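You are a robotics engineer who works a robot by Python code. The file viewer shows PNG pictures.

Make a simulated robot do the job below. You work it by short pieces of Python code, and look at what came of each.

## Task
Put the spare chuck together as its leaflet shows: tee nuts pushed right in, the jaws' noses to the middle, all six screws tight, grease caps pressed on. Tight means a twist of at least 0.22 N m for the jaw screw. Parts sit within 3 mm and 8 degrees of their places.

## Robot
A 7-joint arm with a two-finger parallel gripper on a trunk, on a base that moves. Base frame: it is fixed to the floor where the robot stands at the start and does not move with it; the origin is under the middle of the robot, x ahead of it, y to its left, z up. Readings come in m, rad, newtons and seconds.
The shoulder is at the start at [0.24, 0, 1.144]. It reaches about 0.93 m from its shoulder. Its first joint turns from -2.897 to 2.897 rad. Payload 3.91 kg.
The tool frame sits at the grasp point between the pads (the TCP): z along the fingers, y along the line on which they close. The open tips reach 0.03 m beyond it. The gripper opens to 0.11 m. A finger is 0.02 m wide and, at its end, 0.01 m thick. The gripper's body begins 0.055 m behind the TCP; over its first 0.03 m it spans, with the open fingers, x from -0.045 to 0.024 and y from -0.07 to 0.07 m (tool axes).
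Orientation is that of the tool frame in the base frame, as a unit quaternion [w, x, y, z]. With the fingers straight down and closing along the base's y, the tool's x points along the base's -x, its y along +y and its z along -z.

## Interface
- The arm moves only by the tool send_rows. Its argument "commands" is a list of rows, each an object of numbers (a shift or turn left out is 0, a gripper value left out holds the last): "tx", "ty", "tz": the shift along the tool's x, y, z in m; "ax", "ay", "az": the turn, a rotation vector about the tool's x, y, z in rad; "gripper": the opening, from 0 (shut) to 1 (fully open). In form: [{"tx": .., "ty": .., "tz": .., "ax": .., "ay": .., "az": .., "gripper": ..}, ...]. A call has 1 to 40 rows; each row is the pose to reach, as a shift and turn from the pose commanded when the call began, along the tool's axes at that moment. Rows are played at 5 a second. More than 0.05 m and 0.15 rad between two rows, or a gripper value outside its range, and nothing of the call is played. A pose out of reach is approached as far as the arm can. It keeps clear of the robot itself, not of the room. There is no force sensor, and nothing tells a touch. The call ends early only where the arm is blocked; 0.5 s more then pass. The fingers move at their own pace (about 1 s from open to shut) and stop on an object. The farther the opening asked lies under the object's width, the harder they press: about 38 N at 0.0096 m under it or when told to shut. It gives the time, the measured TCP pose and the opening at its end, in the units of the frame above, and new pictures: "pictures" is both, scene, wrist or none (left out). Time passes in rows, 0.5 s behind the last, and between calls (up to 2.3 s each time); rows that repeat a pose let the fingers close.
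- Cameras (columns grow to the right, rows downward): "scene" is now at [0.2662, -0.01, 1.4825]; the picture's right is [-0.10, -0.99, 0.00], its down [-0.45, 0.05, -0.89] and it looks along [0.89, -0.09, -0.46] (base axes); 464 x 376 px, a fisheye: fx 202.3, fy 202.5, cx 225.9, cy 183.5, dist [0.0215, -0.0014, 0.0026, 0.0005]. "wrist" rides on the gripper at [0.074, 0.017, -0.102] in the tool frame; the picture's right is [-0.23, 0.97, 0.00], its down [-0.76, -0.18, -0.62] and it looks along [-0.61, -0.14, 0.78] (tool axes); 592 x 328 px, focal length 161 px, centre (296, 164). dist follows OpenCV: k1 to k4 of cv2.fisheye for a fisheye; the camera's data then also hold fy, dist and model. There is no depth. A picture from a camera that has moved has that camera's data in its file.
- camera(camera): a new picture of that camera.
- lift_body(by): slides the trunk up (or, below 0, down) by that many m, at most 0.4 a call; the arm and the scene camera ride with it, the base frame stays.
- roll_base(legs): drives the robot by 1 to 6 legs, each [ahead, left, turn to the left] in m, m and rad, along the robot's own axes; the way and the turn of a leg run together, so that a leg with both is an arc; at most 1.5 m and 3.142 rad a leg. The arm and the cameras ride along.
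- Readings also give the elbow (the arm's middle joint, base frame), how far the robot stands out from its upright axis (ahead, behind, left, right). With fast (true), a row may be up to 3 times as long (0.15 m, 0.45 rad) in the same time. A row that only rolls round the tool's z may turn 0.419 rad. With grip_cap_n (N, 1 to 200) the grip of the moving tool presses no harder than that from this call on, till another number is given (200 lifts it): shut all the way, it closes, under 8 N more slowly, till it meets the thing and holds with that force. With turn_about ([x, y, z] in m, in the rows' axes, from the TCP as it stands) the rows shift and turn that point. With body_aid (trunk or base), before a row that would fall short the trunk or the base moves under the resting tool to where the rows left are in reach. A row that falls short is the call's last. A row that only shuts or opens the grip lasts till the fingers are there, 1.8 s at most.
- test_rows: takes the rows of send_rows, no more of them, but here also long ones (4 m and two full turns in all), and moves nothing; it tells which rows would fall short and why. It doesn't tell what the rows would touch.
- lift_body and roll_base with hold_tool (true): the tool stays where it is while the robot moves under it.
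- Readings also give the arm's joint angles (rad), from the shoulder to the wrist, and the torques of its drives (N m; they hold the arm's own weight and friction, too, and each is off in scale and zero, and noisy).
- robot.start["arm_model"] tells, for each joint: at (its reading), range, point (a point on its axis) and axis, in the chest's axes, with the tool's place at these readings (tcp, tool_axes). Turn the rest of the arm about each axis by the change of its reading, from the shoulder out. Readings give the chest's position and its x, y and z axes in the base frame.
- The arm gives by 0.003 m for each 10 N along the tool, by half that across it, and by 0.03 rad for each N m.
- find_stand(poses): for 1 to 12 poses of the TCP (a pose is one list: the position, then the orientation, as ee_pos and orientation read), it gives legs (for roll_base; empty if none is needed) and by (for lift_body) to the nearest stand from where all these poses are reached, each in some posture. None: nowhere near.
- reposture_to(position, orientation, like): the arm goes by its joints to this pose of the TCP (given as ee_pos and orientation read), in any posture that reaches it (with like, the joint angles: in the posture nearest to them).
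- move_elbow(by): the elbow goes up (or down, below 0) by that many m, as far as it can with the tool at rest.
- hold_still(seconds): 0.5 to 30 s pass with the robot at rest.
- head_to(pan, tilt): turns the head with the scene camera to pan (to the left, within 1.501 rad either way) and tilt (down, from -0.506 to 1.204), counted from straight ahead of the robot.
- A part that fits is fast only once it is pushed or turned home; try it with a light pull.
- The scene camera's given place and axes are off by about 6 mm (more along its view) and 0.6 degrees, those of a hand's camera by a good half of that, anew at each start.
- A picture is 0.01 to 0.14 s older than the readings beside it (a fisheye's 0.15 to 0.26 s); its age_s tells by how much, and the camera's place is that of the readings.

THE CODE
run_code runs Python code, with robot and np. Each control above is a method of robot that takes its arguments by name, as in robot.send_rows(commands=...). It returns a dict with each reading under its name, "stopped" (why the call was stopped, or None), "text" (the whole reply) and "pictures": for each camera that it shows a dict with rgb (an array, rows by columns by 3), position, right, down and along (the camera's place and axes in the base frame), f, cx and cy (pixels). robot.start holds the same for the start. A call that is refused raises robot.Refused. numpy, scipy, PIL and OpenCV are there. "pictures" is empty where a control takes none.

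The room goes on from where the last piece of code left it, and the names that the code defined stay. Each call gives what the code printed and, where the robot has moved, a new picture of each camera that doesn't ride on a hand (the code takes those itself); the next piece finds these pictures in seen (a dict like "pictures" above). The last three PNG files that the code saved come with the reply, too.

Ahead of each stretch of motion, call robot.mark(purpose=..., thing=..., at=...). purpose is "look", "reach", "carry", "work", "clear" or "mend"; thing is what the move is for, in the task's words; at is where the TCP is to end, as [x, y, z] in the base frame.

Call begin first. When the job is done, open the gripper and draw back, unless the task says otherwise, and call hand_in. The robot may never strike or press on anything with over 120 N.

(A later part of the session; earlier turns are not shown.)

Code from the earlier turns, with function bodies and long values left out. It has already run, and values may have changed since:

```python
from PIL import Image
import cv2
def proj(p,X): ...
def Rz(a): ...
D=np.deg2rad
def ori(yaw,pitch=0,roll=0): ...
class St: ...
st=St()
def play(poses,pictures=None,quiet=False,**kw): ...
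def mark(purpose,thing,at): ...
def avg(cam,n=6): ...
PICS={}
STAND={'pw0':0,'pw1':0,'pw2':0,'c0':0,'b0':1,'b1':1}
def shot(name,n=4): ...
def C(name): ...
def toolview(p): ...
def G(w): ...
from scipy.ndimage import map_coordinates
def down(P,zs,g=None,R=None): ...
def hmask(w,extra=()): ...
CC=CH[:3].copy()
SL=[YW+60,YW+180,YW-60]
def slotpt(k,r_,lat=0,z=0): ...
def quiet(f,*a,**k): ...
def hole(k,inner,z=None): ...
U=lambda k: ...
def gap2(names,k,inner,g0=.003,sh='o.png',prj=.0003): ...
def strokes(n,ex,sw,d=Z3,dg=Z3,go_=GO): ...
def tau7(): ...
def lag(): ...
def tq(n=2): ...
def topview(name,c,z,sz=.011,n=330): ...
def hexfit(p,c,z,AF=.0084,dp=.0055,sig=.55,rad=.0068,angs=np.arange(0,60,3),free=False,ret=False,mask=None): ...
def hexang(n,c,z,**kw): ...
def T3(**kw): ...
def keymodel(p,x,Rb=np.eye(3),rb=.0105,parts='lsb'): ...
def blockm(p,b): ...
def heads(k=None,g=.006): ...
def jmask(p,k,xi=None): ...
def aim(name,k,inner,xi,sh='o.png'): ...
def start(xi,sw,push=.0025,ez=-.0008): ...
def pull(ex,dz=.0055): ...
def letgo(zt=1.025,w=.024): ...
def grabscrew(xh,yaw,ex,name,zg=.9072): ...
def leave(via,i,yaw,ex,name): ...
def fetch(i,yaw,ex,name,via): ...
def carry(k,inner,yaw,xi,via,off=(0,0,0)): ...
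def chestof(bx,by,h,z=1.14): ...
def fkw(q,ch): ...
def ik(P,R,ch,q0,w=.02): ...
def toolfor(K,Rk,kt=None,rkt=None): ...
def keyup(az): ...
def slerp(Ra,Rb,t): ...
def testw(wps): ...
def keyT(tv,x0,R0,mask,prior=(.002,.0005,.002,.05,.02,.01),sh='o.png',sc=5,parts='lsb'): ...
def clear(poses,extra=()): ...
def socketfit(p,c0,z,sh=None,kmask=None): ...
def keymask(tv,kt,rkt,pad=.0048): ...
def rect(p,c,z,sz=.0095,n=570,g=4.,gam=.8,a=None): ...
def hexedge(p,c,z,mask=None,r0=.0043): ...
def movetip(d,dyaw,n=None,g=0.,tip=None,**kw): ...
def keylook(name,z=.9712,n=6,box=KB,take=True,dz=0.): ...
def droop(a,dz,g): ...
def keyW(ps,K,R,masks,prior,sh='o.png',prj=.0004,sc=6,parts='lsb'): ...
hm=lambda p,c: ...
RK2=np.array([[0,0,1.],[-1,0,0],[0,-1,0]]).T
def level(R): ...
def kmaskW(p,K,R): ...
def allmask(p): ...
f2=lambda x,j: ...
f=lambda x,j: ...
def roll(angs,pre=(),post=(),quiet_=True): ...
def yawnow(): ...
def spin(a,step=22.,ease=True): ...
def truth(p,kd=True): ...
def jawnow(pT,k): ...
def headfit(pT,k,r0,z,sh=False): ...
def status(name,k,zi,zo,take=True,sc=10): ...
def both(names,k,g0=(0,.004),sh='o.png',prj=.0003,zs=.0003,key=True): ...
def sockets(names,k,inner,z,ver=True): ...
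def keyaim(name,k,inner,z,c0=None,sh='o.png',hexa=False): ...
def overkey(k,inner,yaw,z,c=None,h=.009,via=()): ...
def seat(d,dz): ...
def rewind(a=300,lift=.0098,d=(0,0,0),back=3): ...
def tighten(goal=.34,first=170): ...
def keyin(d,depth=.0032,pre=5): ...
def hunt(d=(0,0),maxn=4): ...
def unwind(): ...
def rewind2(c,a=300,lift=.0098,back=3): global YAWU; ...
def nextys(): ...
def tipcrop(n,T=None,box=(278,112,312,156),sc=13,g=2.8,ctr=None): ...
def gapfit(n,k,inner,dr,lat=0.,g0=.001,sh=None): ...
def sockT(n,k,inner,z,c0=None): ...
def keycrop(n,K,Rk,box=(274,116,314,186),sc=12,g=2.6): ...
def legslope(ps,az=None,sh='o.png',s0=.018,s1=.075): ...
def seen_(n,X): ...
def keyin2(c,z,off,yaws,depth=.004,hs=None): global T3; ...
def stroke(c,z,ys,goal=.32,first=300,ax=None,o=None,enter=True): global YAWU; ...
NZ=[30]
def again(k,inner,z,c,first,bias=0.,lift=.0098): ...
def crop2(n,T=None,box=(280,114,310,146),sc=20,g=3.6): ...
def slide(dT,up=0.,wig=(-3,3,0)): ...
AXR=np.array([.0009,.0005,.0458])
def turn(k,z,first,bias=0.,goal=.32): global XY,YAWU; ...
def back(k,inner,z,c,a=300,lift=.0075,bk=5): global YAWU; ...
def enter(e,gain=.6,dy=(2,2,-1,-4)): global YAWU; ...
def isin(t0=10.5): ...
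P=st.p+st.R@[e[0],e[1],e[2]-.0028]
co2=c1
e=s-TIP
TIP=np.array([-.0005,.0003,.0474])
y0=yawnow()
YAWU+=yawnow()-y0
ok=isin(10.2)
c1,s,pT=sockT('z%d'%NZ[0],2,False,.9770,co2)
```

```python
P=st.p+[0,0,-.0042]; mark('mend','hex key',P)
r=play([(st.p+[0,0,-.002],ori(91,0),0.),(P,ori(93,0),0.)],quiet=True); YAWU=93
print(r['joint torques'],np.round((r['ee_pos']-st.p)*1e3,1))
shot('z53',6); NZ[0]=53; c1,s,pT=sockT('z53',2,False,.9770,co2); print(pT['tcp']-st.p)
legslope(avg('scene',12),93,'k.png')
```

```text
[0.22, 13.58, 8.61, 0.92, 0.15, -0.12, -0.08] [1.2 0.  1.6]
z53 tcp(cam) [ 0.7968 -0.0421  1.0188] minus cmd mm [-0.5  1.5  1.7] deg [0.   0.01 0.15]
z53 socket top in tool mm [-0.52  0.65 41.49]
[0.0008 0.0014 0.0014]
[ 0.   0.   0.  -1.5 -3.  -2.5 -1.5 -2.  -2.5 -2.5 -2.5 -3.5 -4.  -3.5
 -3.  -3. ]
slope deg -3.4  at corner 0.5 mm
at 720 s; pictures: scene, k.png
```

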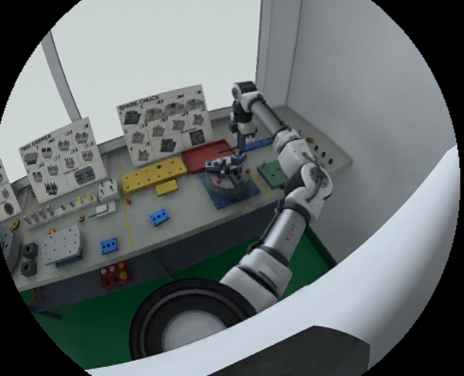

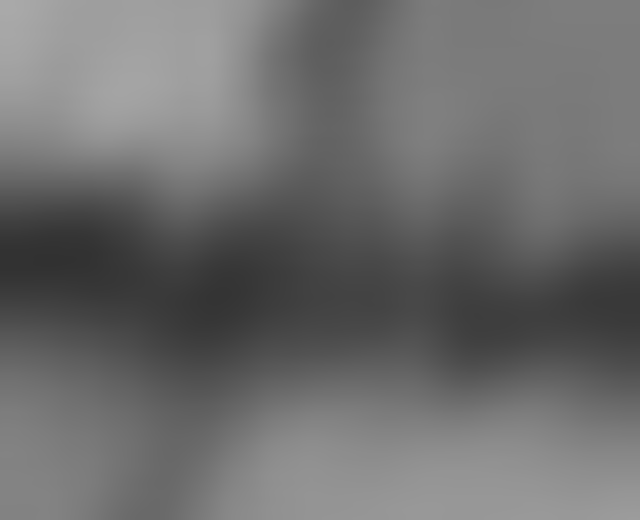

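```python
y=93.; PIV=np.array([.0009,.0005,.0392]); o=np.array([.0006,.0012,-.0005]); cs=np.r_[c1,.9770-.003]
Rg=ori(y,-3.6); Pg=cs-Rg@PIV-o; g=G(.0125); print((Pg-st.p)*1e3)
mark('reach','hex key',Pg)
P0,R0=st.p+[0,0,.0015],st.R.copy()
r=play([(P0,R0,g)],quiet=True); print(r['grip_width'])
r=play([(P0+(Pg-P0)*t,slerp(R0,Rg,t),g) for t in(.5,1.)],quiet=True); print(r['joint torques'],r['grip_width'])
p=shot('z54',8); NZ[0]=54; c,s,pT=sockT('z54',2,False,.9770,co2); print(pT['tcp'],pT['tcp']-st.p)
tv=toolview(C('z54'))
x,Rk=keyT(tv,np.array([.0009,.0005,.011]),RK2,hmask(.0125),prior=(.001,.001,.0003,.03,.02,.1),sh='t.png',sc=7)
legslope(avg('scene',12),y,'k.png')
```

```text
[-0.1681  4.0498 -3.5405]
0.0123
[0.57, 14.38, 10.05, 0.84, -0.09, 0.1, -0.02] 0.0123
z54 tcp(cam) [ 0.7969 -0.0377  1.0112] minus cmd mm [-0.3  1.7 -2.3] deg [-0.01 -0.12  0.05]
z54 socket top in tool mm [ 2.02  0.87 35.11]
[ 0.7973 -0.0378  1.0119] [ 0.0001  0.0017 -0.0017]
fit [2.69, 0.19, 11.07, 23.1, 21.13, 3.54] 
  sd [0.53, 0.54, 0.3, 19.12, 17.31, 29.51] n [7] rms 0.74
tip in tool [ 3.35 -0.53 42.36] turn deg [1.32 1.21 0.2 ]
[6.  5.5 5.  4.  3.5 5.  4.  3.5 3.5 3.5 2.  2.5 3.  3.  2.5 2. ]
slope deg -3.4  at corner 6.4 mm
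at 722 s; pictures: scene, t.png, k.png
```

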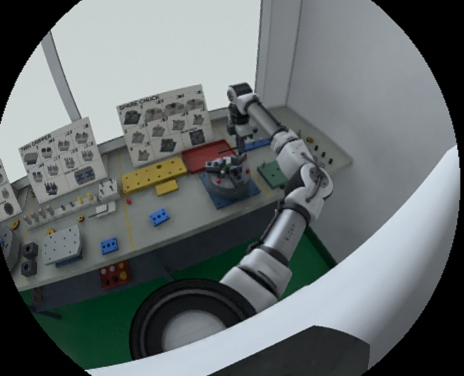

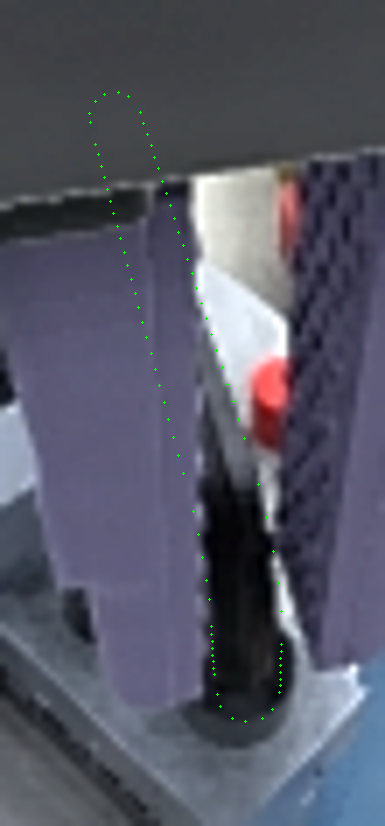

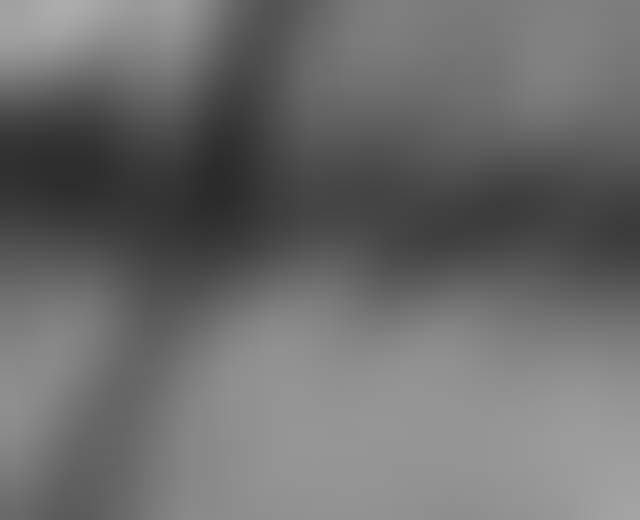

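```python
P=st.p+st.R@[.0006,.0002,0]; mark('reach','hex key',P)
r=play([(P,st.R,G(.0105)),(P,st.R,0.)],quiet=True); print(r['joint torques'],r['grip_width'],np.round((r['ee_pos']-st.p)*1e3,1))
p=shot('z55',8); NZ[0]=55; c,s,pT=sockT('z55',2,False,.9770,co2); print(pT['tcp'],pT['tcp']-st.p)
Image.fromarray(np.hstack([crop2(n,np.array([.0009,.0005,.041]),g=2.8) for n in('z54','z55')])).save('t.png')
```

```text
[0.28, 14.49, 10.22, 0.74, -0.04, -0.01, -0.06] 0.0069 [ 1.3  0.9 -1.7]
z55 tcp(cam) [ 0.797  -0.0375  1.0114] minus cmd mm [ 0.   2.6 -2.2] deg [-0.   -0.13  0.05]
z55 socket top in tool mm [ 2.04  0.68 34.74]
[ 0.7971 -0.0377  1.0115] [ 0.0001  0.0023 -0.0021]
at 723 s; pictures: scene, t.png
```

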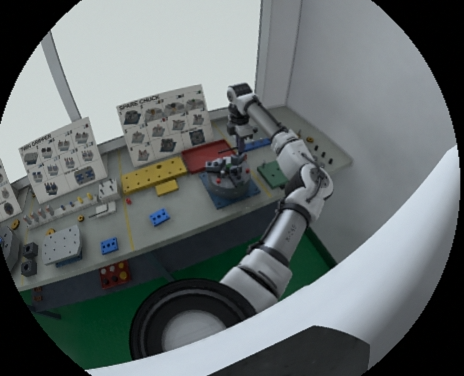

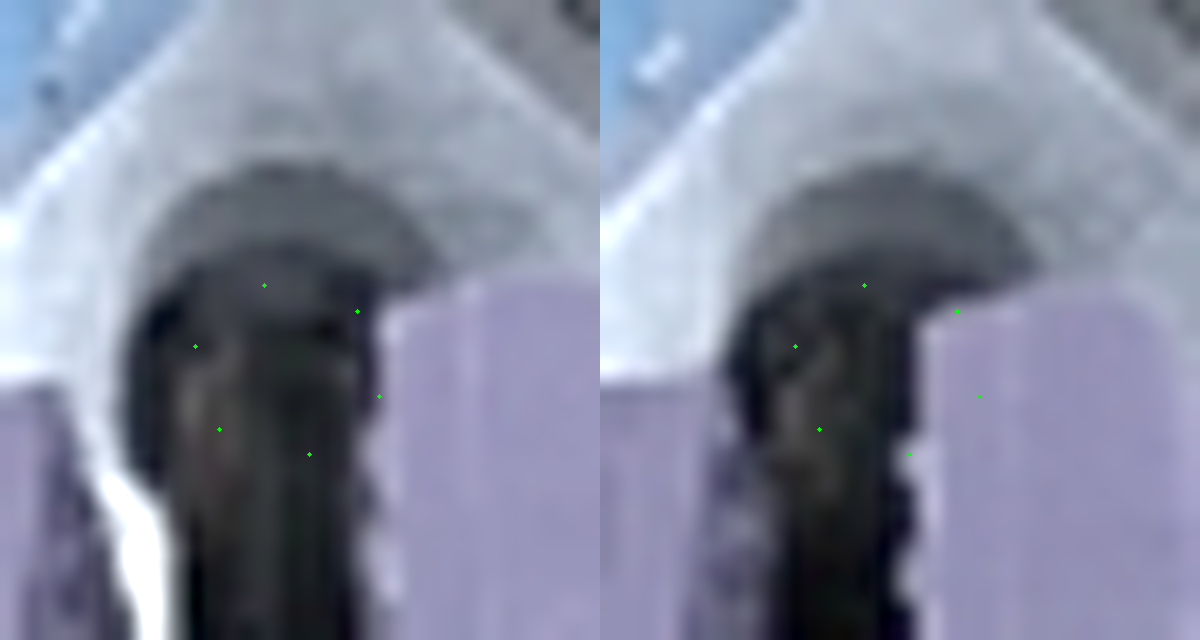

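```python
TIP=np.array([.00185,.0006,.0407]); FLOOR=.0349; ZMIN=1.005
PIV=np.array([.00185,.0006,.0377]); W=st.p+st.R@PIV; R=ori(91,0); P=W-R@PIV; mark('work','screw',P)
r=play([(W-ori(92,-1.8)@PIV,ori(92,-1.8),0.),(P,R,0.)],quiet=True); YAWU=91; print(r['joint torques'],r['grip_width'],np.round((r['ee_pos']-st.p)*1e3,1))
def turn(k,z,first,bias=0.,goal=.32,rec=.7):
    "key is in: seat it with the wrist's real axis on the screw and turn"
    global YAWU,XY
    XY=st.p[:2].copy()
    dxy=(st.R@(TIP-AXR))[:2]*rec-U(k)[:2]*bias; zc=max(z+FLOOR,ZMIN)+.0007
    r=seat(dxy,st.p[2]-zc); e=r['ee_pos']-st.p; print('seated',r['joint torques'],np.round(e*1e3,1))
    q0=st.r['joint angles'][6]
    t=tighten(goal,first); YAWU-=np.rad2deg(st.r['joint angles'][6]-q0); YAWU=yawnow()+360*np.round((YAWU-yawnow())/360)
    return t
t=turn(2,.977,300); print(t,YAWU)
shot('z56',5); NZ[0]=56; c,s,pT=sockT('z56',2,False,.9762,co2); print(pT['tcp']-st.p)
x=both(['z56'],2,(.0005,.005))
```

```text
[0.56, 14.98, 9.58, 1.03, -0.12, -0.22, -0.05] 0.0069 [ 0.7 -0.6  0.2]
seated [2.72, 14.12, 9.38, 0.55, -0.41, -0.28, -0.05] [0.7 0.  1.1]
t 727.0 turned 250 yaw -159 q7 2.93 tau7 0.065 lag 0.00 grip 6.9  dz -0.9 tau3 10.2 tau5,6 [-0.55, 1.06] 
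False -159.26796491314363
z56 tcp(cam) [ 0.7952 -0.042   1.012 ] minus cmd mm [-1.9  1.1 -0.6] deg [ 0.13  0.29 -0.04]
z56 socket top in tool mm [ 1.42  0.35 35.78]
[-0.0016  0.0015 -0.0006]
['z56'] jaw r,lat,yaw,z [61.51  0.07 -3.58  0.39] 
 inner r,lat,gap [50.89  0.15  0.19] outer [75.65 -0.03  5.09] mid r 63.27 shifts [ 0.  -0.   0.4]
at 727 s; pictures: scene, o.png
```

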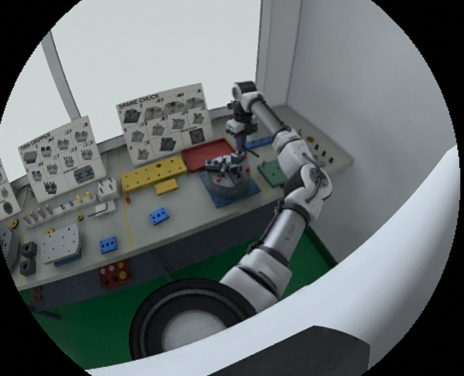

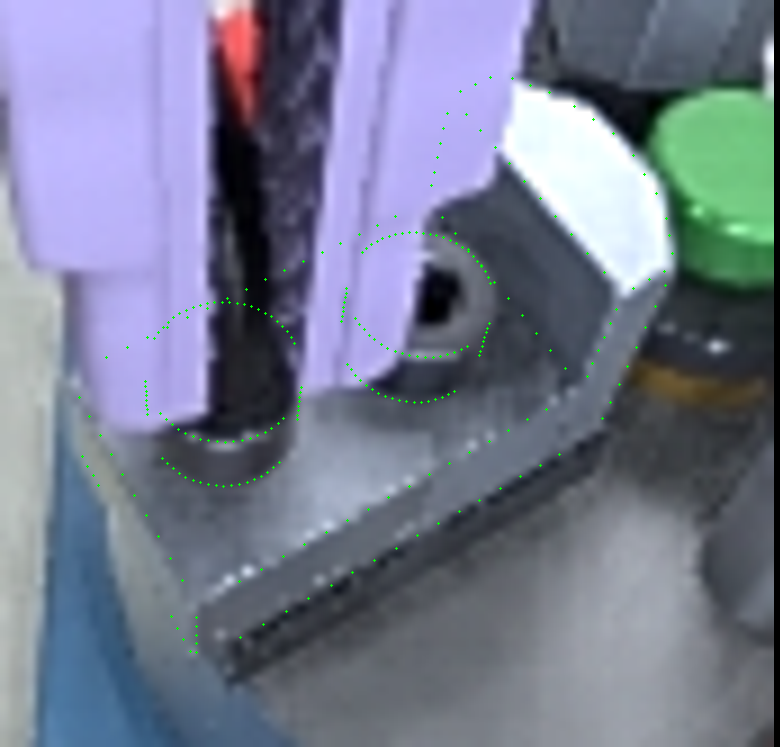

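```python
def back(k,inner,z,c,a=300,lift=.0092,bk=5,xy=None):
    "out, wind back, look; returns the tip's error in the tool's axes"
    global YAWU
    R=st.R@Rz(D(-bk)); P=st.p.copy(); xy=XY if xy is None else xy; mark('work','screw',np.r_[xy,P[2]])
    play([(P+[0,0,.0005],R,0.),(P+[0,0,lift*.6],R,0.),(np.r_[xy,P[2]+lift],R,0.)],quiet=True); roll(spin(-a)); YAWU+=a+bk
    NZ[0]+=1; n='z%d'%NZ[0]; shot(n,6); c1,s,pT=sockT(n,k,inner,z,c); e=s-TIP; print('socket - tip (tool)',np.round(e*1e3,2))
    return e
xy=XY+((ori(91,0)-ori(146,0))@(TIP-AXR))[:2]
e=back(2,False,.9762,co2,xy=xy)
x=both(['z49','z56','z57','z54'],2,(.0005,.005),sh=None)
Image.fromarray(np.hstack([crop2(n,TIP,g=3.2) for n in('z56','z57')])).save('t.png')
```

```text
t 731.4 turned -300 yaw 146 q7 -2.39 tau7 -0.005 lag 0.19 grip 6.9  dz -1.5 tau3 10.1 tau5,6 [-0.01, 0.12] 
z57 tcp(cam) [ 0.7951 -0.0421  1.0209] minus cmd mm [-1.3  0.7 -0.9] deg [0.09 0.16 0.19]
z57 socket top in tool mm [ 0.79 -0.15 44.77]
socket - tip (tool) [-1.06 -0.75  4.07]
['z49', 'z56', 'z57', 'z54'] jaw r,lat,yaw,z [62.73  0.03 -1.22  1.07] 
 inner r,lat,gap [52.25  0.5   1.94] outer [75.89  0.05  5.91] mid r 64.07 shifts [ 0.2 -0.2  0.5 -0.   0.6  0.6  0.   0.   0.1 -0.2 -0.4 -0.1]
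at 731 s; pictures: scene, t.png
```

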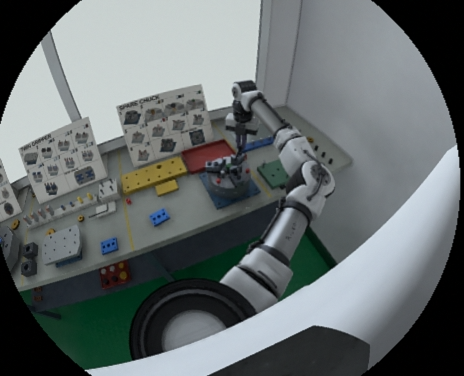

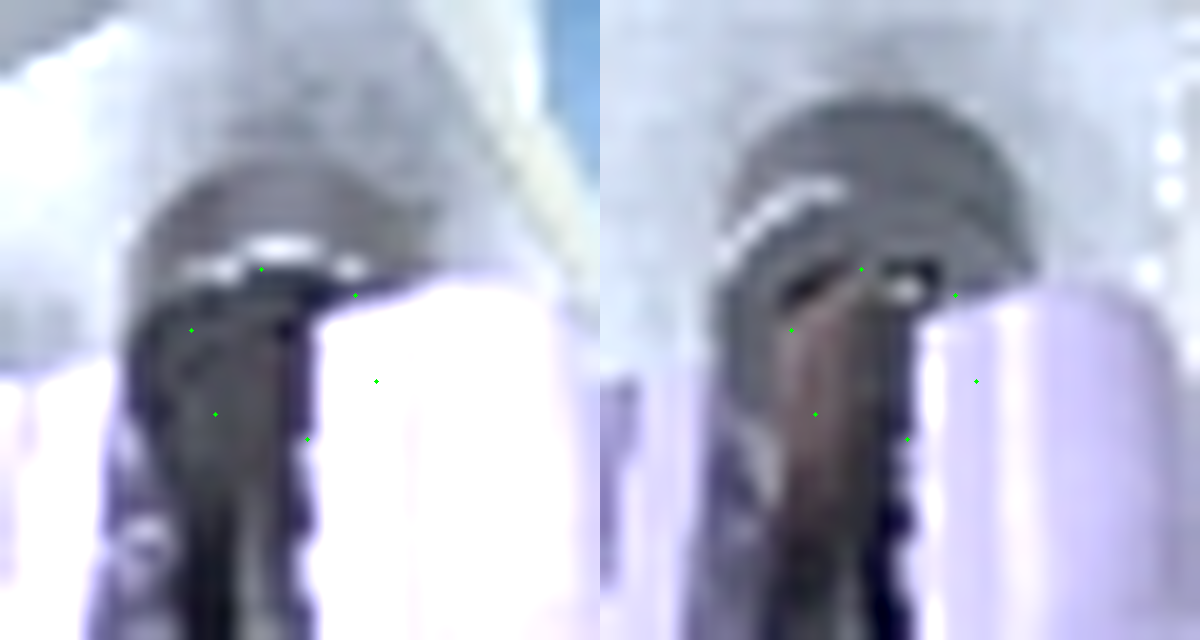

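```python
def sideview(n,k,r,z0=.905,z1=.985,w=.03,sc=9000,g=2.2):
    "the upright plane across the slot at radius r"
    p=truth(C(n)); la=np.linspace(w,-w,int(2*w*sc)); zz=np.linspace(z1,z0,int((z1-z0)*sc)); L,Z=np.meshgrid(la,zz)
    X=slotpt(k,r)[None]+L.reshape(-1,1)*(Rz(D(SL[k]))@[0,1.,0]); X[:,2]=Z.ravel(); uv=proj(p,X)
    im=np.stack([map_coordinates(p['rgb'][...,c_].astype(float),[uv[:,1],uv[:,0]],order=3,mode='nearest') for c_ in range(3)],-1).reshape(*L.shape,3)
    return (np.clip(im*g/255,0,1)**.8*255).astype(np.uint8)
def topview(n,k,z,r0=.02,r1=.1,w=.028,sc=8000,g=2.2,ticks=()):
    p=truth(C(n)); la=np.linspace(w,-w,int(2*w*sc)); rr=np.linspace(r1,r0,int((r1-r0)*sc)); L,Rr=np.meshgrid(la,rr)
    X=CC[None]+Rr.reshape(-1,1)*U(k)+L.reshape(-1,1)*(Rz(D(SL[k]))@[0,1.,0]); X[:,2]=z; uv=proj(p,X)
    im=np.stack([map_coordinates(p['rgb'][...,c_].astype(float),[uv[:,1],uv[:,0]],order=3,mode='nearest') for c_ in range(3)],-1).reshape(*L.shape,3)
    im=(np.clip(im*g/255,0,1)**.8*255).astype(np.uint8)
    for r in ticks: cv2.circle(im,(im.shape[1]//2,int((r1-r)*sc)),int(.008*sc),(0,255,0),1)
    return im
Image.fromarray(np.hstack([topview(n,2,z,ticks=(.0738,)) for n,z in(('z30',.9768),('z56',.9762),('z44',.9768),('z57',.9762))])).save('o.png')
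for n,z in(('z30',.9768),('z56',.9762),('z29',.9768),('z44',.9768),('z47',.9768),('z57',.9762),('z49',.9768),('z50',.9768),('z36',.9768)):
    c,s,p=quiet(sockT,n,2,False,z,slotpt(2,.075)[:2]); print(n,np.round((Rz(-D(SL[2]))@(np.r_[c,z]-CC))[:2]*1e3,2))
im=PICS['z57']['rgb']
Image.fromarray(cv2.resize((np.clip(im[60:170,230:360].astype(float)*2.2/255,0,1)**.8*255).astype(np.uint8),None,fx=9,fy=9,interpolation=cv2.INTER_CUBIC)[::-1,::-1]).save('k.png')
```

```text
z30 [74.41 -0.16]
z56 [75.5  -0.14]
z29 [74.43 -0.15]
z44 [74.37  0.09]
z47 [75.23 -0.76]
z57 [75.53 -0.16]
z49 [75.9   0.39]
z50 [75.78  0.11]
z36 [74.92 -0.25]
at 731 s; pictures: o.png, k.png
```

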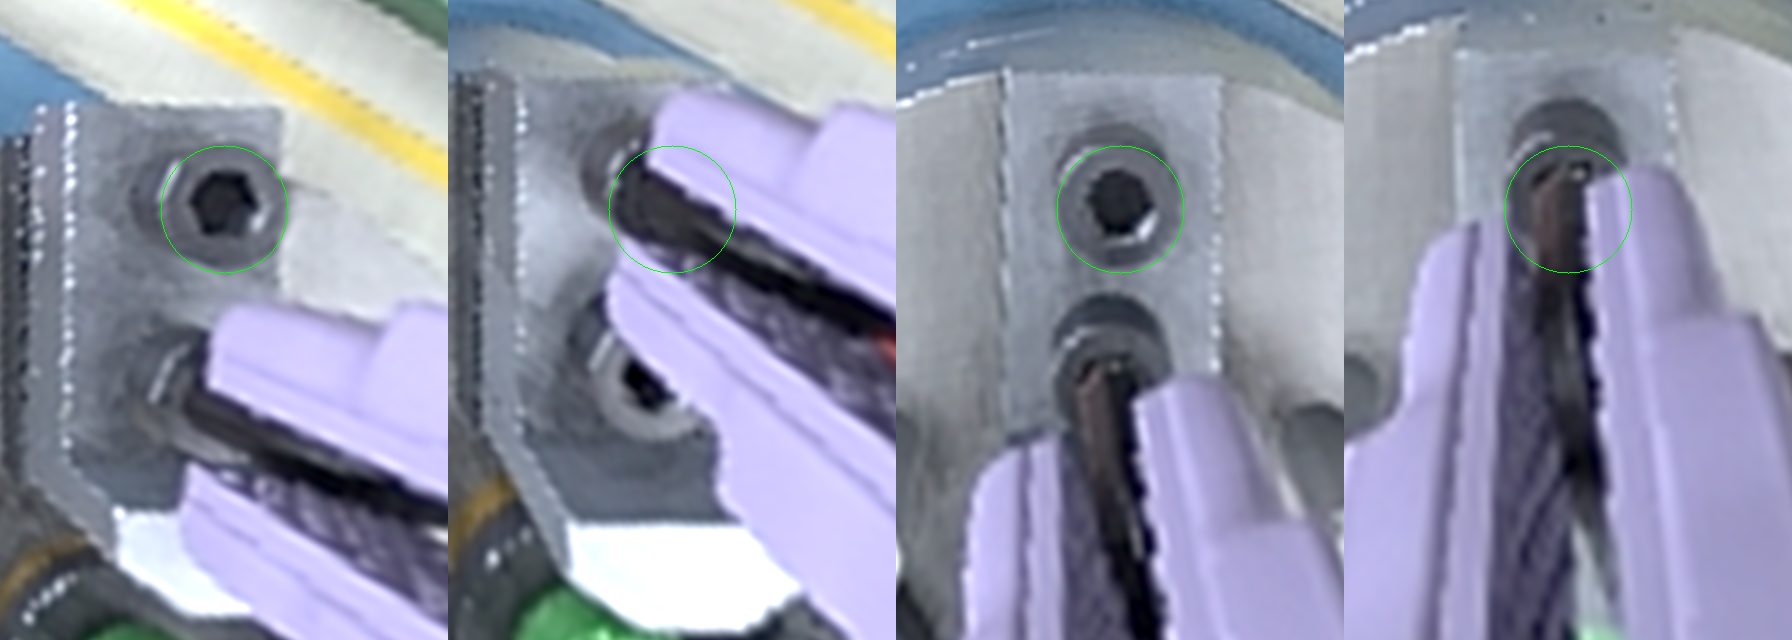

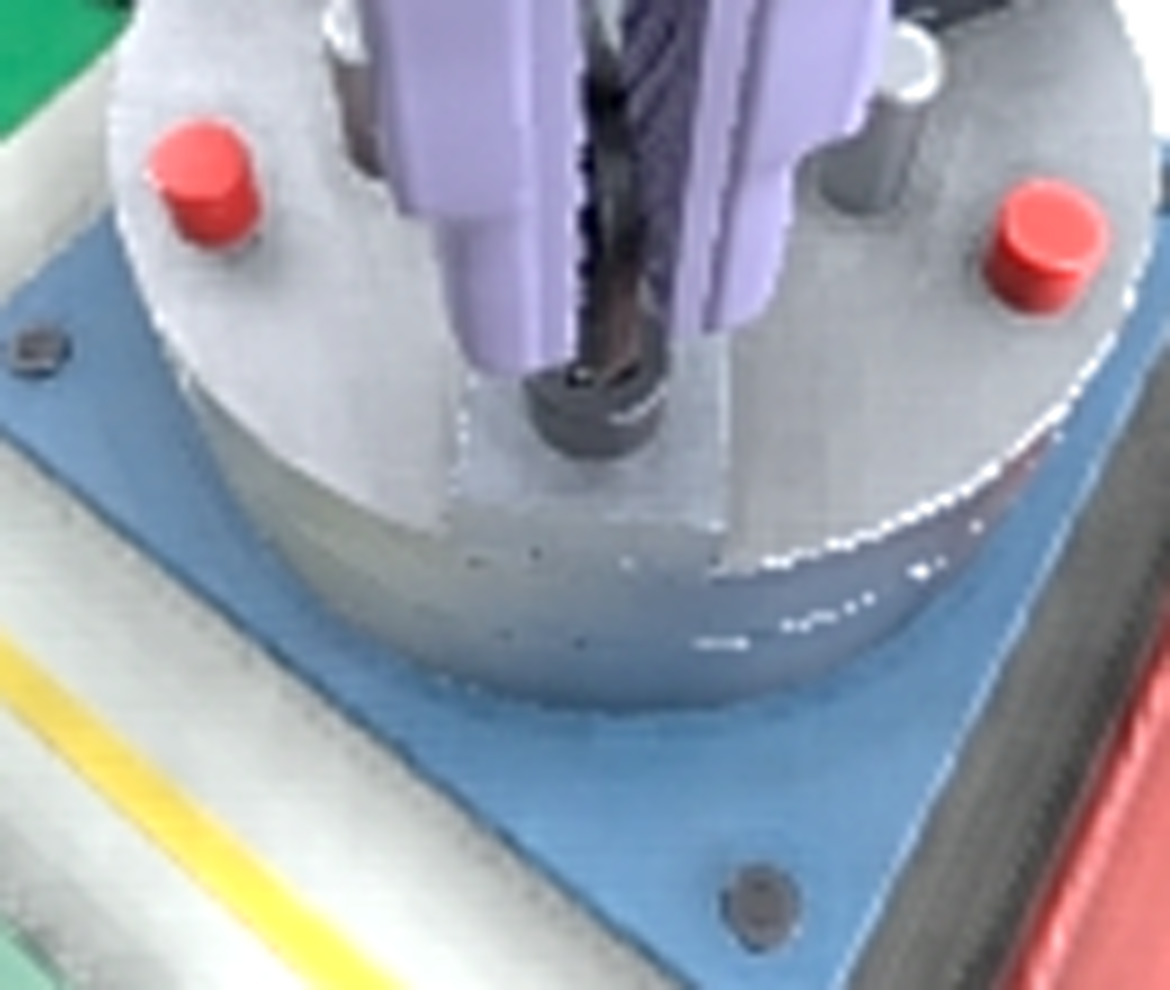

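```python
TIP=np.array([.0017,.0005,.0407]); co2=slotpt(2,.0755,0)[:2]
e=e+np.array([.00015,.0001,0])
def cycle(k,z,c,e,first,zn,gain=.8):
    ok=enter(e,gain); c1,s,pT=sockT('z%d'%NZ[0],k,False,z,c)
    if not ok:
        Image.fromarray(np.hstack([crop2('z%d'%n,TIP,g=3.2) for n in(NZ[0]-1,NZ[0])])).save('t.png'); return None,None
    t=turn(k,z,first); print(t,YAWU)
    if t is False:
        if tau7()>.1: unwind()
        e=back(k,False,zn,c); Image.fromarray(np.hstack([crop2('z%d'%n,TIP,g=3.2) for n in(NZ[0]-2,NZ[0]-1,NZ[0])])).save('t.png')
    return t,e
t,e=cycle(2,.9762,co2,e,305,.9752)
```

```text
z58 tcp(cam) [ 0.7968 -0.0419  1.0149] minus cmd mm [0.8 0.  0.5] deg [ 0.04 -0.17  0.14]
in: z err -1.5 (cam -0.0) tau3 10.1 -> 9.9 [0.06, -0.05]
z58 socket top in tool mm [ 1.3   0.35 38.2 ]
seated [0.83, 14.08, 9.7, 1.07, -0.03, 0.12, -0.05] [1.8 0.4 0.2]
t 736.6 turned 301 yaw -159 q7 2.92 tau7 0.045 lag 0.05 grip 6.9  dz 0.6 tau3 9.0 tau5,6 [0.09, -0.23] 
False -158.84162423877345
t 741.2 turned -300 yaw 146 q7 -2.39 tau7 -0.015 lag 0.02 grip 6.9  dz 1.0 tau3 10.4 tau5,6 [0.04, 0.03] 
z59 tcp(cam) [ 0.7956 -0.042   1.02  ] minus cmd mm [-0.5 -0.1 -1. ] deg [-0.08  0.12  0.11]
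z59 socket top in tool mm [ 1.85  0.12 45.42]
socket - tip (tool) [ 0.15 -0.38  4.72]
at 741 s; pictures: scene, t.png
```

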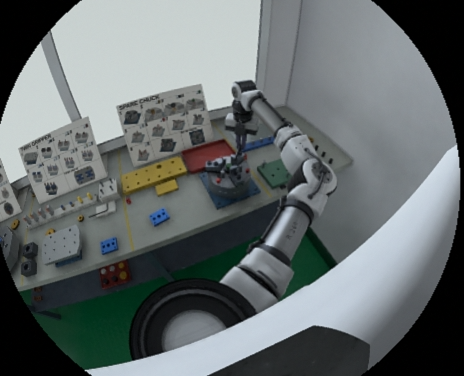

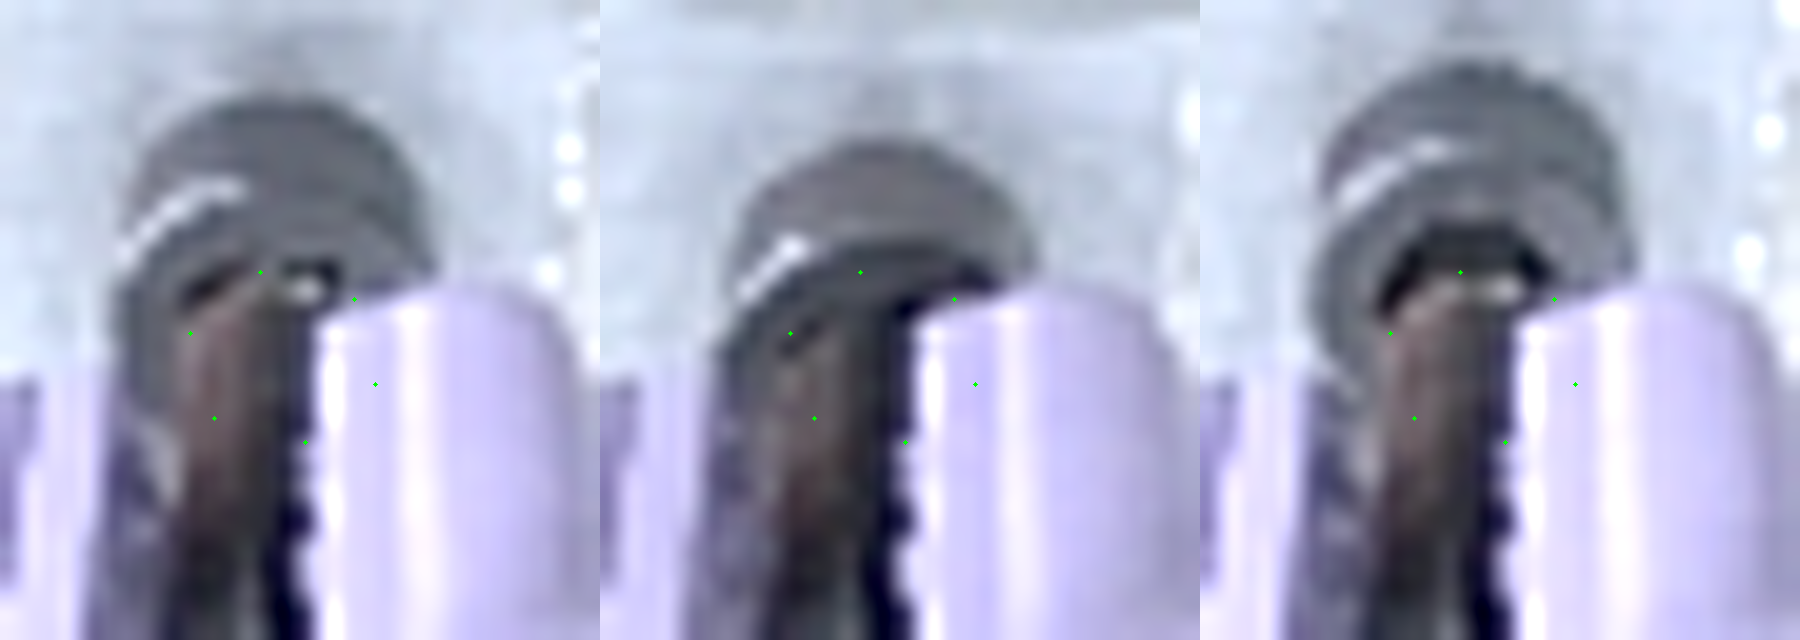

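```python
TIP=np.array([.0014,.00035,.0407]); e=e+np.array([.0003,.00015,0])
t,e=cycle(2,.9752,co2,e,305,.9741,gain=.5)
if t is False and tau7()<.1: t,e=cycle(2,.9741,co2,e,170,.9731,gain=.5)
```

```text
z60 tcp(cam) [ 0.7974 -0.0405  1.0115] minus cmd mm [ 1.1  1.5 -1.4] deg [-0.14 -0.13 -0.1 ]
in: z err -0.1 (cam -0.7) tau3 10.4 -> 10.6 [0.03, -0.17]
z60 socket top in tool mm [ 1.54  0.31 37.12]
seated [0.47, 13.99, 9.59, 0.61, -0.02, 0.12, -0.08] [ 0.8  0.4 -0.2]
t 746.4 turned 300 yaw -158 q7 2.91 tau7 0.035 lag -0.02 grip 6.9  dz -0.4 tau3 10.1 tau5,6 [0.14, 0.12] 
False -158.3006920053772
t 750.7 turned -300 yaw 147 q7 -2.40 tau7 0.025 lag 0.20 grip 6.9  dz 0.3 tau3 9.6 tau5,6 [-0.03, 0.05] 
z61 tcp(cam) [ 0.7958 -0.0419  1.0185] minus cmd mm [-0.5  0.  -1.5] deg [ 0.18 -0.07  0.09]
z61 socket top in tool mm [ 1.28  0.95 45.23]
socket - tip (tool) [-0.12  0.6   4.53]
z62 tcp(cam) [ 0.7962 -0.0412  1.0123] minus cmd mm [0.1 1.  0.1] deg [ 0.   -0.06  0.18]
in: z err -0.5 (cam -0.0) tau3 9.6 -> 10.2 [-0.01, -0.02]
z62 socket top in tool mm [ 1.4   0.23 38.05]
seated [0.56, 14.22, 9.63, 1.06, 0.03, 0.15, -0.04] [1.3 0.7 0.1]
t 754.6 turned 170 yaw -27 q7 0.64 tau7 0.045 lag 0.01 grip 6.9  dz -1.8 tau3 10.2 tau5,6 [0.3, -0.97] 
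t 756.3 turned 130 yaw -157 q7 2.89 tau7 -0.015 lag 0.15 grip 6.9  dz 1.0 tau3 9.1 tau5,6 [0.05, 0.08] 
False -157.3006920053772
t 761.3 turned -300 yaw 148 q7 -2.41 tau7 -0.005 lag 0.14 grip 6.9  dz -0.8 tau3 10.5 tau5,6 [-0.01, 0.14] 
z63 tcp(cam) [ 0.7965 -0.0412  1.0176] minus cmd mm [ 0.4  1.  -1.3] deg [ 0.12  0.13 -0.02]
z63 socket top in tool mm [ 1.45 -0.34 45.02]
socket - tip (tool) [ 0.05 -0.69  4.32]
at 761 s; pictures: scene, t.png
```

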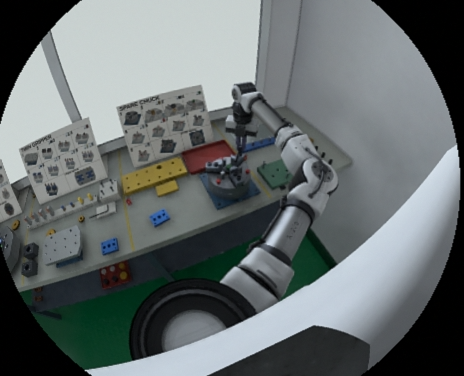

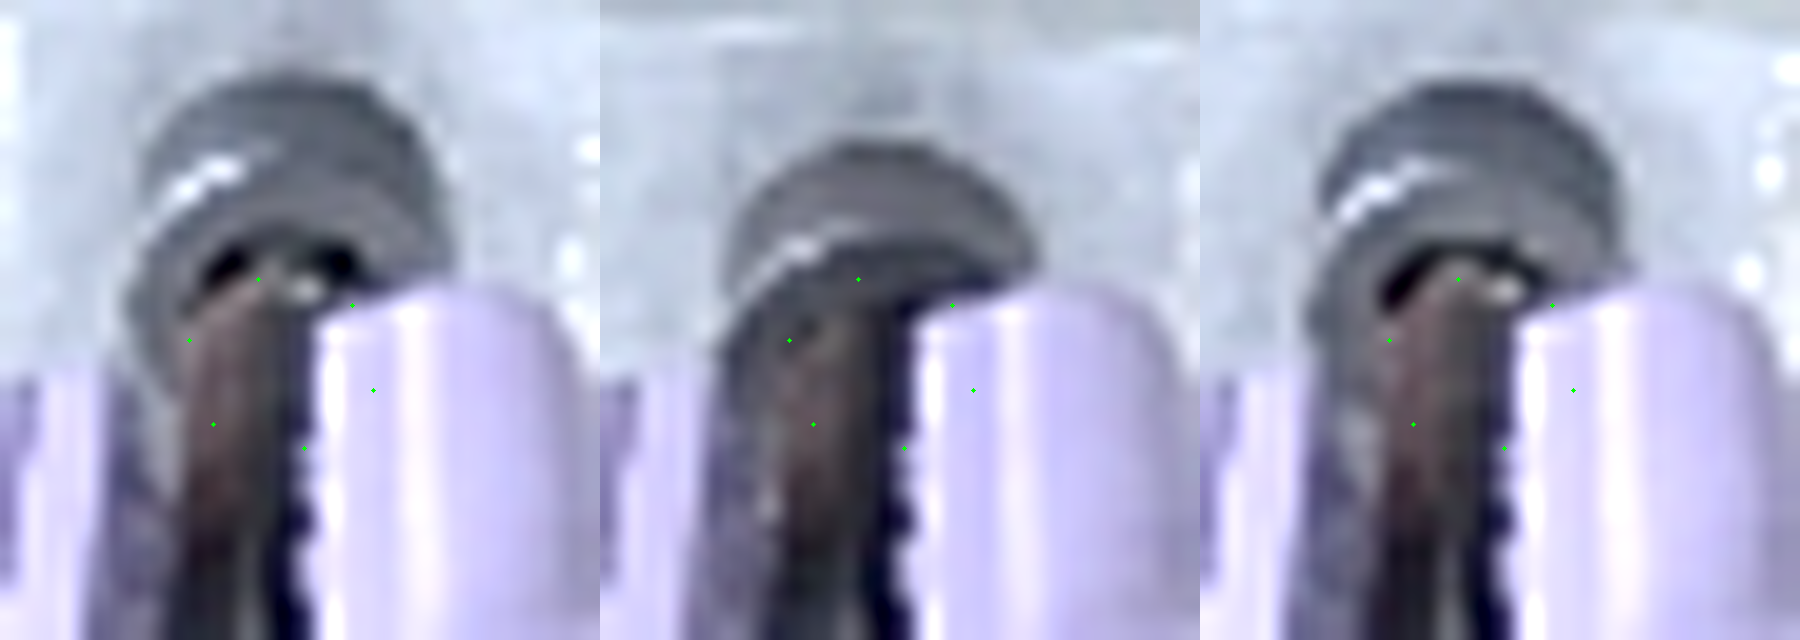

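```python
def tighten(goal=.34,first=170,then=90):
    t=0.
    while True:
        room=np.rad2deg(2.93-st.r['joint angles'][6])
        if room<6: return False
        a=first if t<.075 else np.clip((goal+.02-t)/.003,9,70)
        first=then; a=min(a,room)
        r=roll(spin(a) if a>44 else [a*.45,a*.85,a]); t=tau7()
        if r['stopped']: return None
        if t>=goal or (r['grip_width']>.0078 and t>.28): return True
t,e=cycle(2,.9731,co2,e,120,.9721,gain=.5)
```

```text
z64 tcp(cam) [ 0.7963 -0.0417  1.0108] minus cmd mm [-0.   0.3 -0.4] deg [-0.08  0.13  0.17]
in: z err 0.1 (cam -0.3) tau3 10.5 -> 10.5 [-0.05, 0.13]
z64 socket top in tool mm [ 1.65  0.17 37.87]
seated [0.74, 14.27, 10.12, 0.54, 0.01, 0.13, -0.04] [-0.   0.4  0.7]
t 764.9 turned 120 yaw 24 q7 -0.25 tau7 -0.025 lag 0.20 grip 6.9  dz 0.8 tau3 9.3 tau5,6 [0.24, -0.62] 
t 766.7 turned 90 yaw -66 q7 1.31 tau7 0.095 lag 0.22 grip 6.9  dz 0.0 tau3 10.2 tau5,6 [0.38, -0.02] 
t 768.0 turned 70 yaw -136 q7 2.52 tau7 0.295 lag 0.46 grip 7.4  dz -0.1 tau3 9.8 tau5,6 [0.28, -0.05] 
t 768.9 turned 15 yaw -151 q7 2.77 tau7 0.405 lag 0.62 grip 7.6  dz -0.1 tau3 9.7 tau5,6 [-0.04, -0.26] 
True -151.3006920053771
at 769 s; pictures: scene
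```

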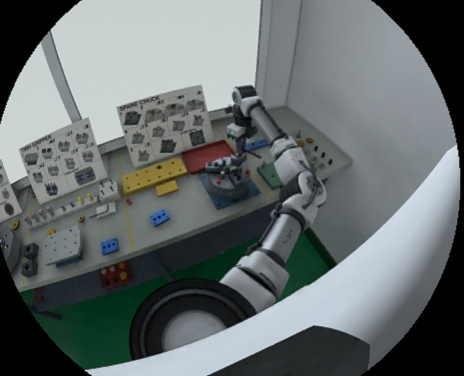

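```python
shot('z65',6); NZ[0]=65
good=[]
for n in list(PICS.keys()):
    if n[0]=='z' and n[1:].isdigit() and STAND[n]==6 or n in('y18','y19'):
        a=seen_(n,hole(1,False,.976))
        if a[0] and a[1]<.185: good.append((round(a[1],3),n))
good.sort(); print(good)
x=both(['y18','y19','z49','z36','z48'],1,(.0003,.005),sh=None)
oo=sockets([g[1] for g in good[:8]],1,False,.9762)
```

```text
z65 tcp(cam) [ 0.7958 -0.0432  1.0069] minus cmd mm [-0.8 -1.2 -1.8] deg [0.63 0.41 0.67]
[(np.float64(0.167), 'y18'), (np.float64(0.175), 'y19'), (np.float64(0.177), 'z36'), (np.float64(0.184), 'z10')]
['y18', 'y19', 'z49', 'z36', 'z48'] jaw r,lat,yaw,z [62.48  0.33 -5.96  1.16] 
 inner r,lat,gap [49.29  0.74  0.98] outer [74.26  0.36  6.35] mid r 61.78 shifts [-0.7  0.2 -0.2  0.2 -0.  -0.1  0.3 -0.2  0.6  0.3 -0.1  0.5 -0.1  0.2
  0.4]
y18 1 outer r,lat [74.58  0.19] hex 45.4 conf 0.08
y19 1 outer r,lat [74.14 -0.01] hex 40.2 conf 0.04
z36 1 outer r,lat [74.61 -0.82] hex 50.8 conf 0.14
z10 1 outer r,lat [75.09 -0.28] hex 54.9 conf 0.05
at 769 s; pictures: none, as the robot has not moved
```

```python
mark('clear','hex key',st.p+[0,0,.02]); roll([-5,-10])
if tau7()>.09 or st.r['grip_width']>.0074: roll([-4])
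YAWU=yawnow(); y0=YAWU
co1=slotpt(1,.0744,0)[:2]; yT=136.; R=ori(yT,0); P=np.r_[co1,.9768+.009]-R@TIP-np.array([-.0003,.0005,-.0008])
P0=st.p.copy(); mark('carry','hex key',P-[0,0,.015]); zt=1.036
out=down(P0,[P0[2]+.004,P0[2]+.013],0.)+[(np.r_[P0[:2],zt-.004],ori(y0+6,0),0.)]; n=7; ya=y0+6
for i in range(1,n+1):
    t=i/n; s=t*t*(3-2*t); ya+=8.4; out.append((np.r_[P0[:2]+(P[:2]-P0[:2])*s,zt if i<n else (zt+P[2])/2],ori(ya,0),0.))
ya+=8.4; out.append((P,ori(ya,0),0.))
for a in spin(yT-ya): out.append((P,ori(ya+a,0),0.))
print(len(out))
try: r=play(out)
except robot.Refused as ex:
    print(ex); r=play(out[:11]); roll(spin(-(yT-ya)))
YAWU=yT
shot('z66',8); NZ[0]=66
c1,s,pT=sockT('z66',1,False,.9768,co1); e=s-TIP; print(e*1e3,pT['tcp']-st.p)
sockets(['z66'],1,False,.9768)
Image.fromarray(np.hstack([crop2(n,TIP,g=3.2) for n in('z63','z66')])).save('t.png')
```

```text
t 769.6 turned -10 yaw -141 q7 2.62 tau7 0.025 lag -0.27 grip 7.4  dz -0.2 tau3 9.9 tau5,6 [-0.1, 0.61] 
22
t 774.4 pos [0.6776 0.0085 1.0273] err mm [ 0.7 -1.5  0. ] rot err deg [-0.06  0.15  0.21] grip 0.0074 stopped None
   q [1.492, 1.541, -1.388, 1.815, 1.588, -1.756, -1.925] tau [0.03, 11.33, 10.98, -0.45, -0.01, -0.03, -0.05] elbow [0.344, -0.1158, 1.1657]
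z66 tcp(cam) [0.6762 0.0091 1.0268] minus cmd mm [-0.7 -0.9 -0.5] deg [0.04 0.1  0.21]
z66 socket top in tool mm [ 0.55  0.92 50.52]
[-0.8485  0.5678  9.8152] [0.0008 0.0007 0.    ]
z66 1 outer r,lat [74.37 -0.42] hex 30.0 conf nan
at 774 s; pictures: scene, t.png
```

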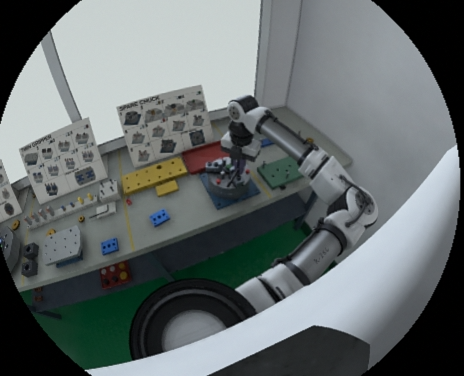

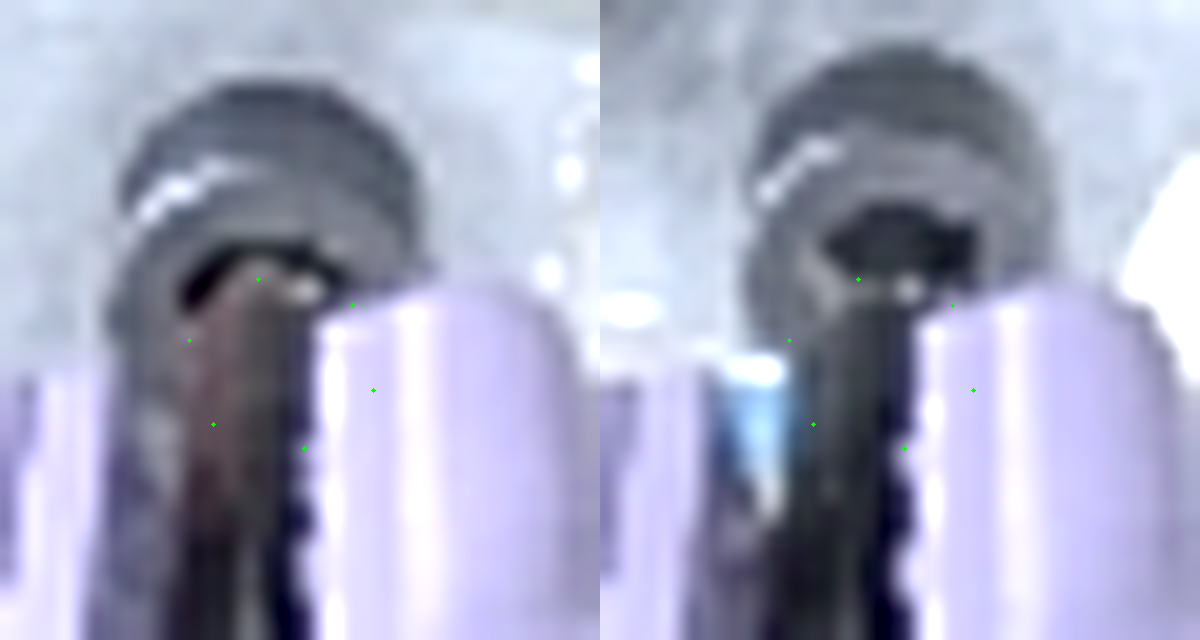

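```python
TIP=np.array([.0011,.0004,.0407]); e=s-TIP
P=st.p+st.R@[e[0]*.8,e[1]*.8,e[2]-.0032]; mark('work','screw',P-[0,0,.009])
play([(st.p+(P-st.p)*[.8,.8,.5],ori(139,0),0.),(P,ori(142,0),0.)],quiet=True); YAWU=142
shot('z67',8); NZ[0]=67
c1,s,pT=sockT('z67',1,False,.9768,c1); e=s-TIP; print(e*1e3,pT['tcp']-st.p); co1=c1
Image.fromarray(np.hstack([crop2(n,TIP,g=3.2) for n in('z61','z66','z67')])).save('t.png')
```

```text
z67 tcp(cam) [0.6755 0.01   1.0189] minus cmd mm [-0.8  0.1 -1.8] deg [-0.02  0.04  0.13]
z67 socket top in tool mm [ 0.98  0.66 42.88]
[-0.1158  0.2609  2.1826] [ 0.0006  0.0009 -0.001 ]
at 775 s; pictures: scene, t.png
```

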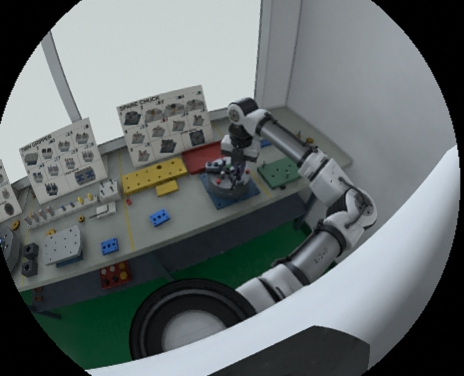

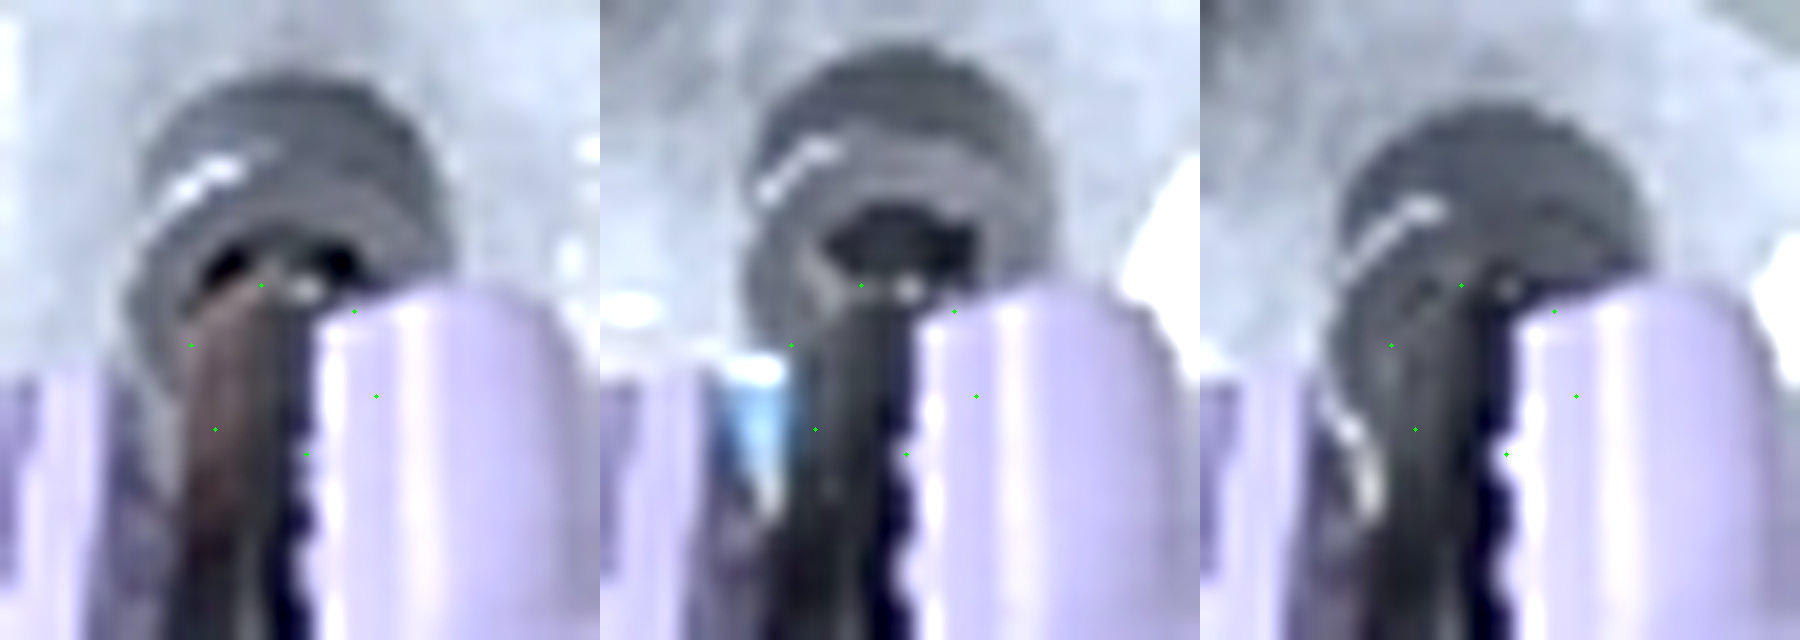

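```python
e=e-np.array([.00015,0,0])
ok=enter(e,.5,dy=(1,0,-7,-14)); c1,s,pT=sockT('z%d'%NZ[0],1,False,.9768,co1); print(ok)
Image.fromarray(np.hstack([crop2('z%d'%n,TIP,g=3.4) for n in(NZ[0]-1,NZ[0])])).save('t.png')
if ok:
    yE=yawnow(); t=turn(1,.9768,305); print(t,YAWU)
    if t is False:
        xy=XY+((ori(yE,0)-ori(YAWU+305,0))@(TIP-AXR))[:2]
        e=back(1,False,.9759,co1,xy=xy); Image.fromarray(np.hstack([crop2('z%d'%n,TIP,g=3.4) for n in(NZ[0]-2,NZ[0]-1,NZ[0])])).save('t.png')
```

```text
z68 tcp(cam) [0.6754 0.0098 1.0127] minus cmd mm [-0.7 -0.2 -2.5] deg [-0.16 -0.18  0.06]
in: z err -0.1 (cam -0.8) tau3 11.0 -> 10.2 [0.11, -0.2]
z68 socket top in tool mm [ 1.41  0.66 37.59]
True
seated [1.28, 9.85, 7.88, 0.04, -0.01, -0.01, -0.06] [ 0.6 -0.7  0.3]
t 779.8 turned 270 yaw -142 q7 2.93 tau7 -0.015 lag 0.27 grip 7.4  dz -1.2 tau3 8.8 tau5,6 [0.64, 0.22] 
False -142.09230462467008
t 784.7 turned -300 yaw 163 q7 -2.39 tau7 -0.035 lag -0.16 grip 7.4  dz -0.3 tau3 11.2 tau5,6 [-0.06, 0.08] 
z69 tcp(cam) [0.6761 0.009  1.021 ] minus cmd mm [-0.  -0.8 -0.6] deg [-0.01  0.02 -0.19]
z69 socket top in tool mm [ 1.33  0.13 45.29]
socket - tip (tool) [ 0.23 -0.27  4.59]
at 785 s; pictures: scene, t.png
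```

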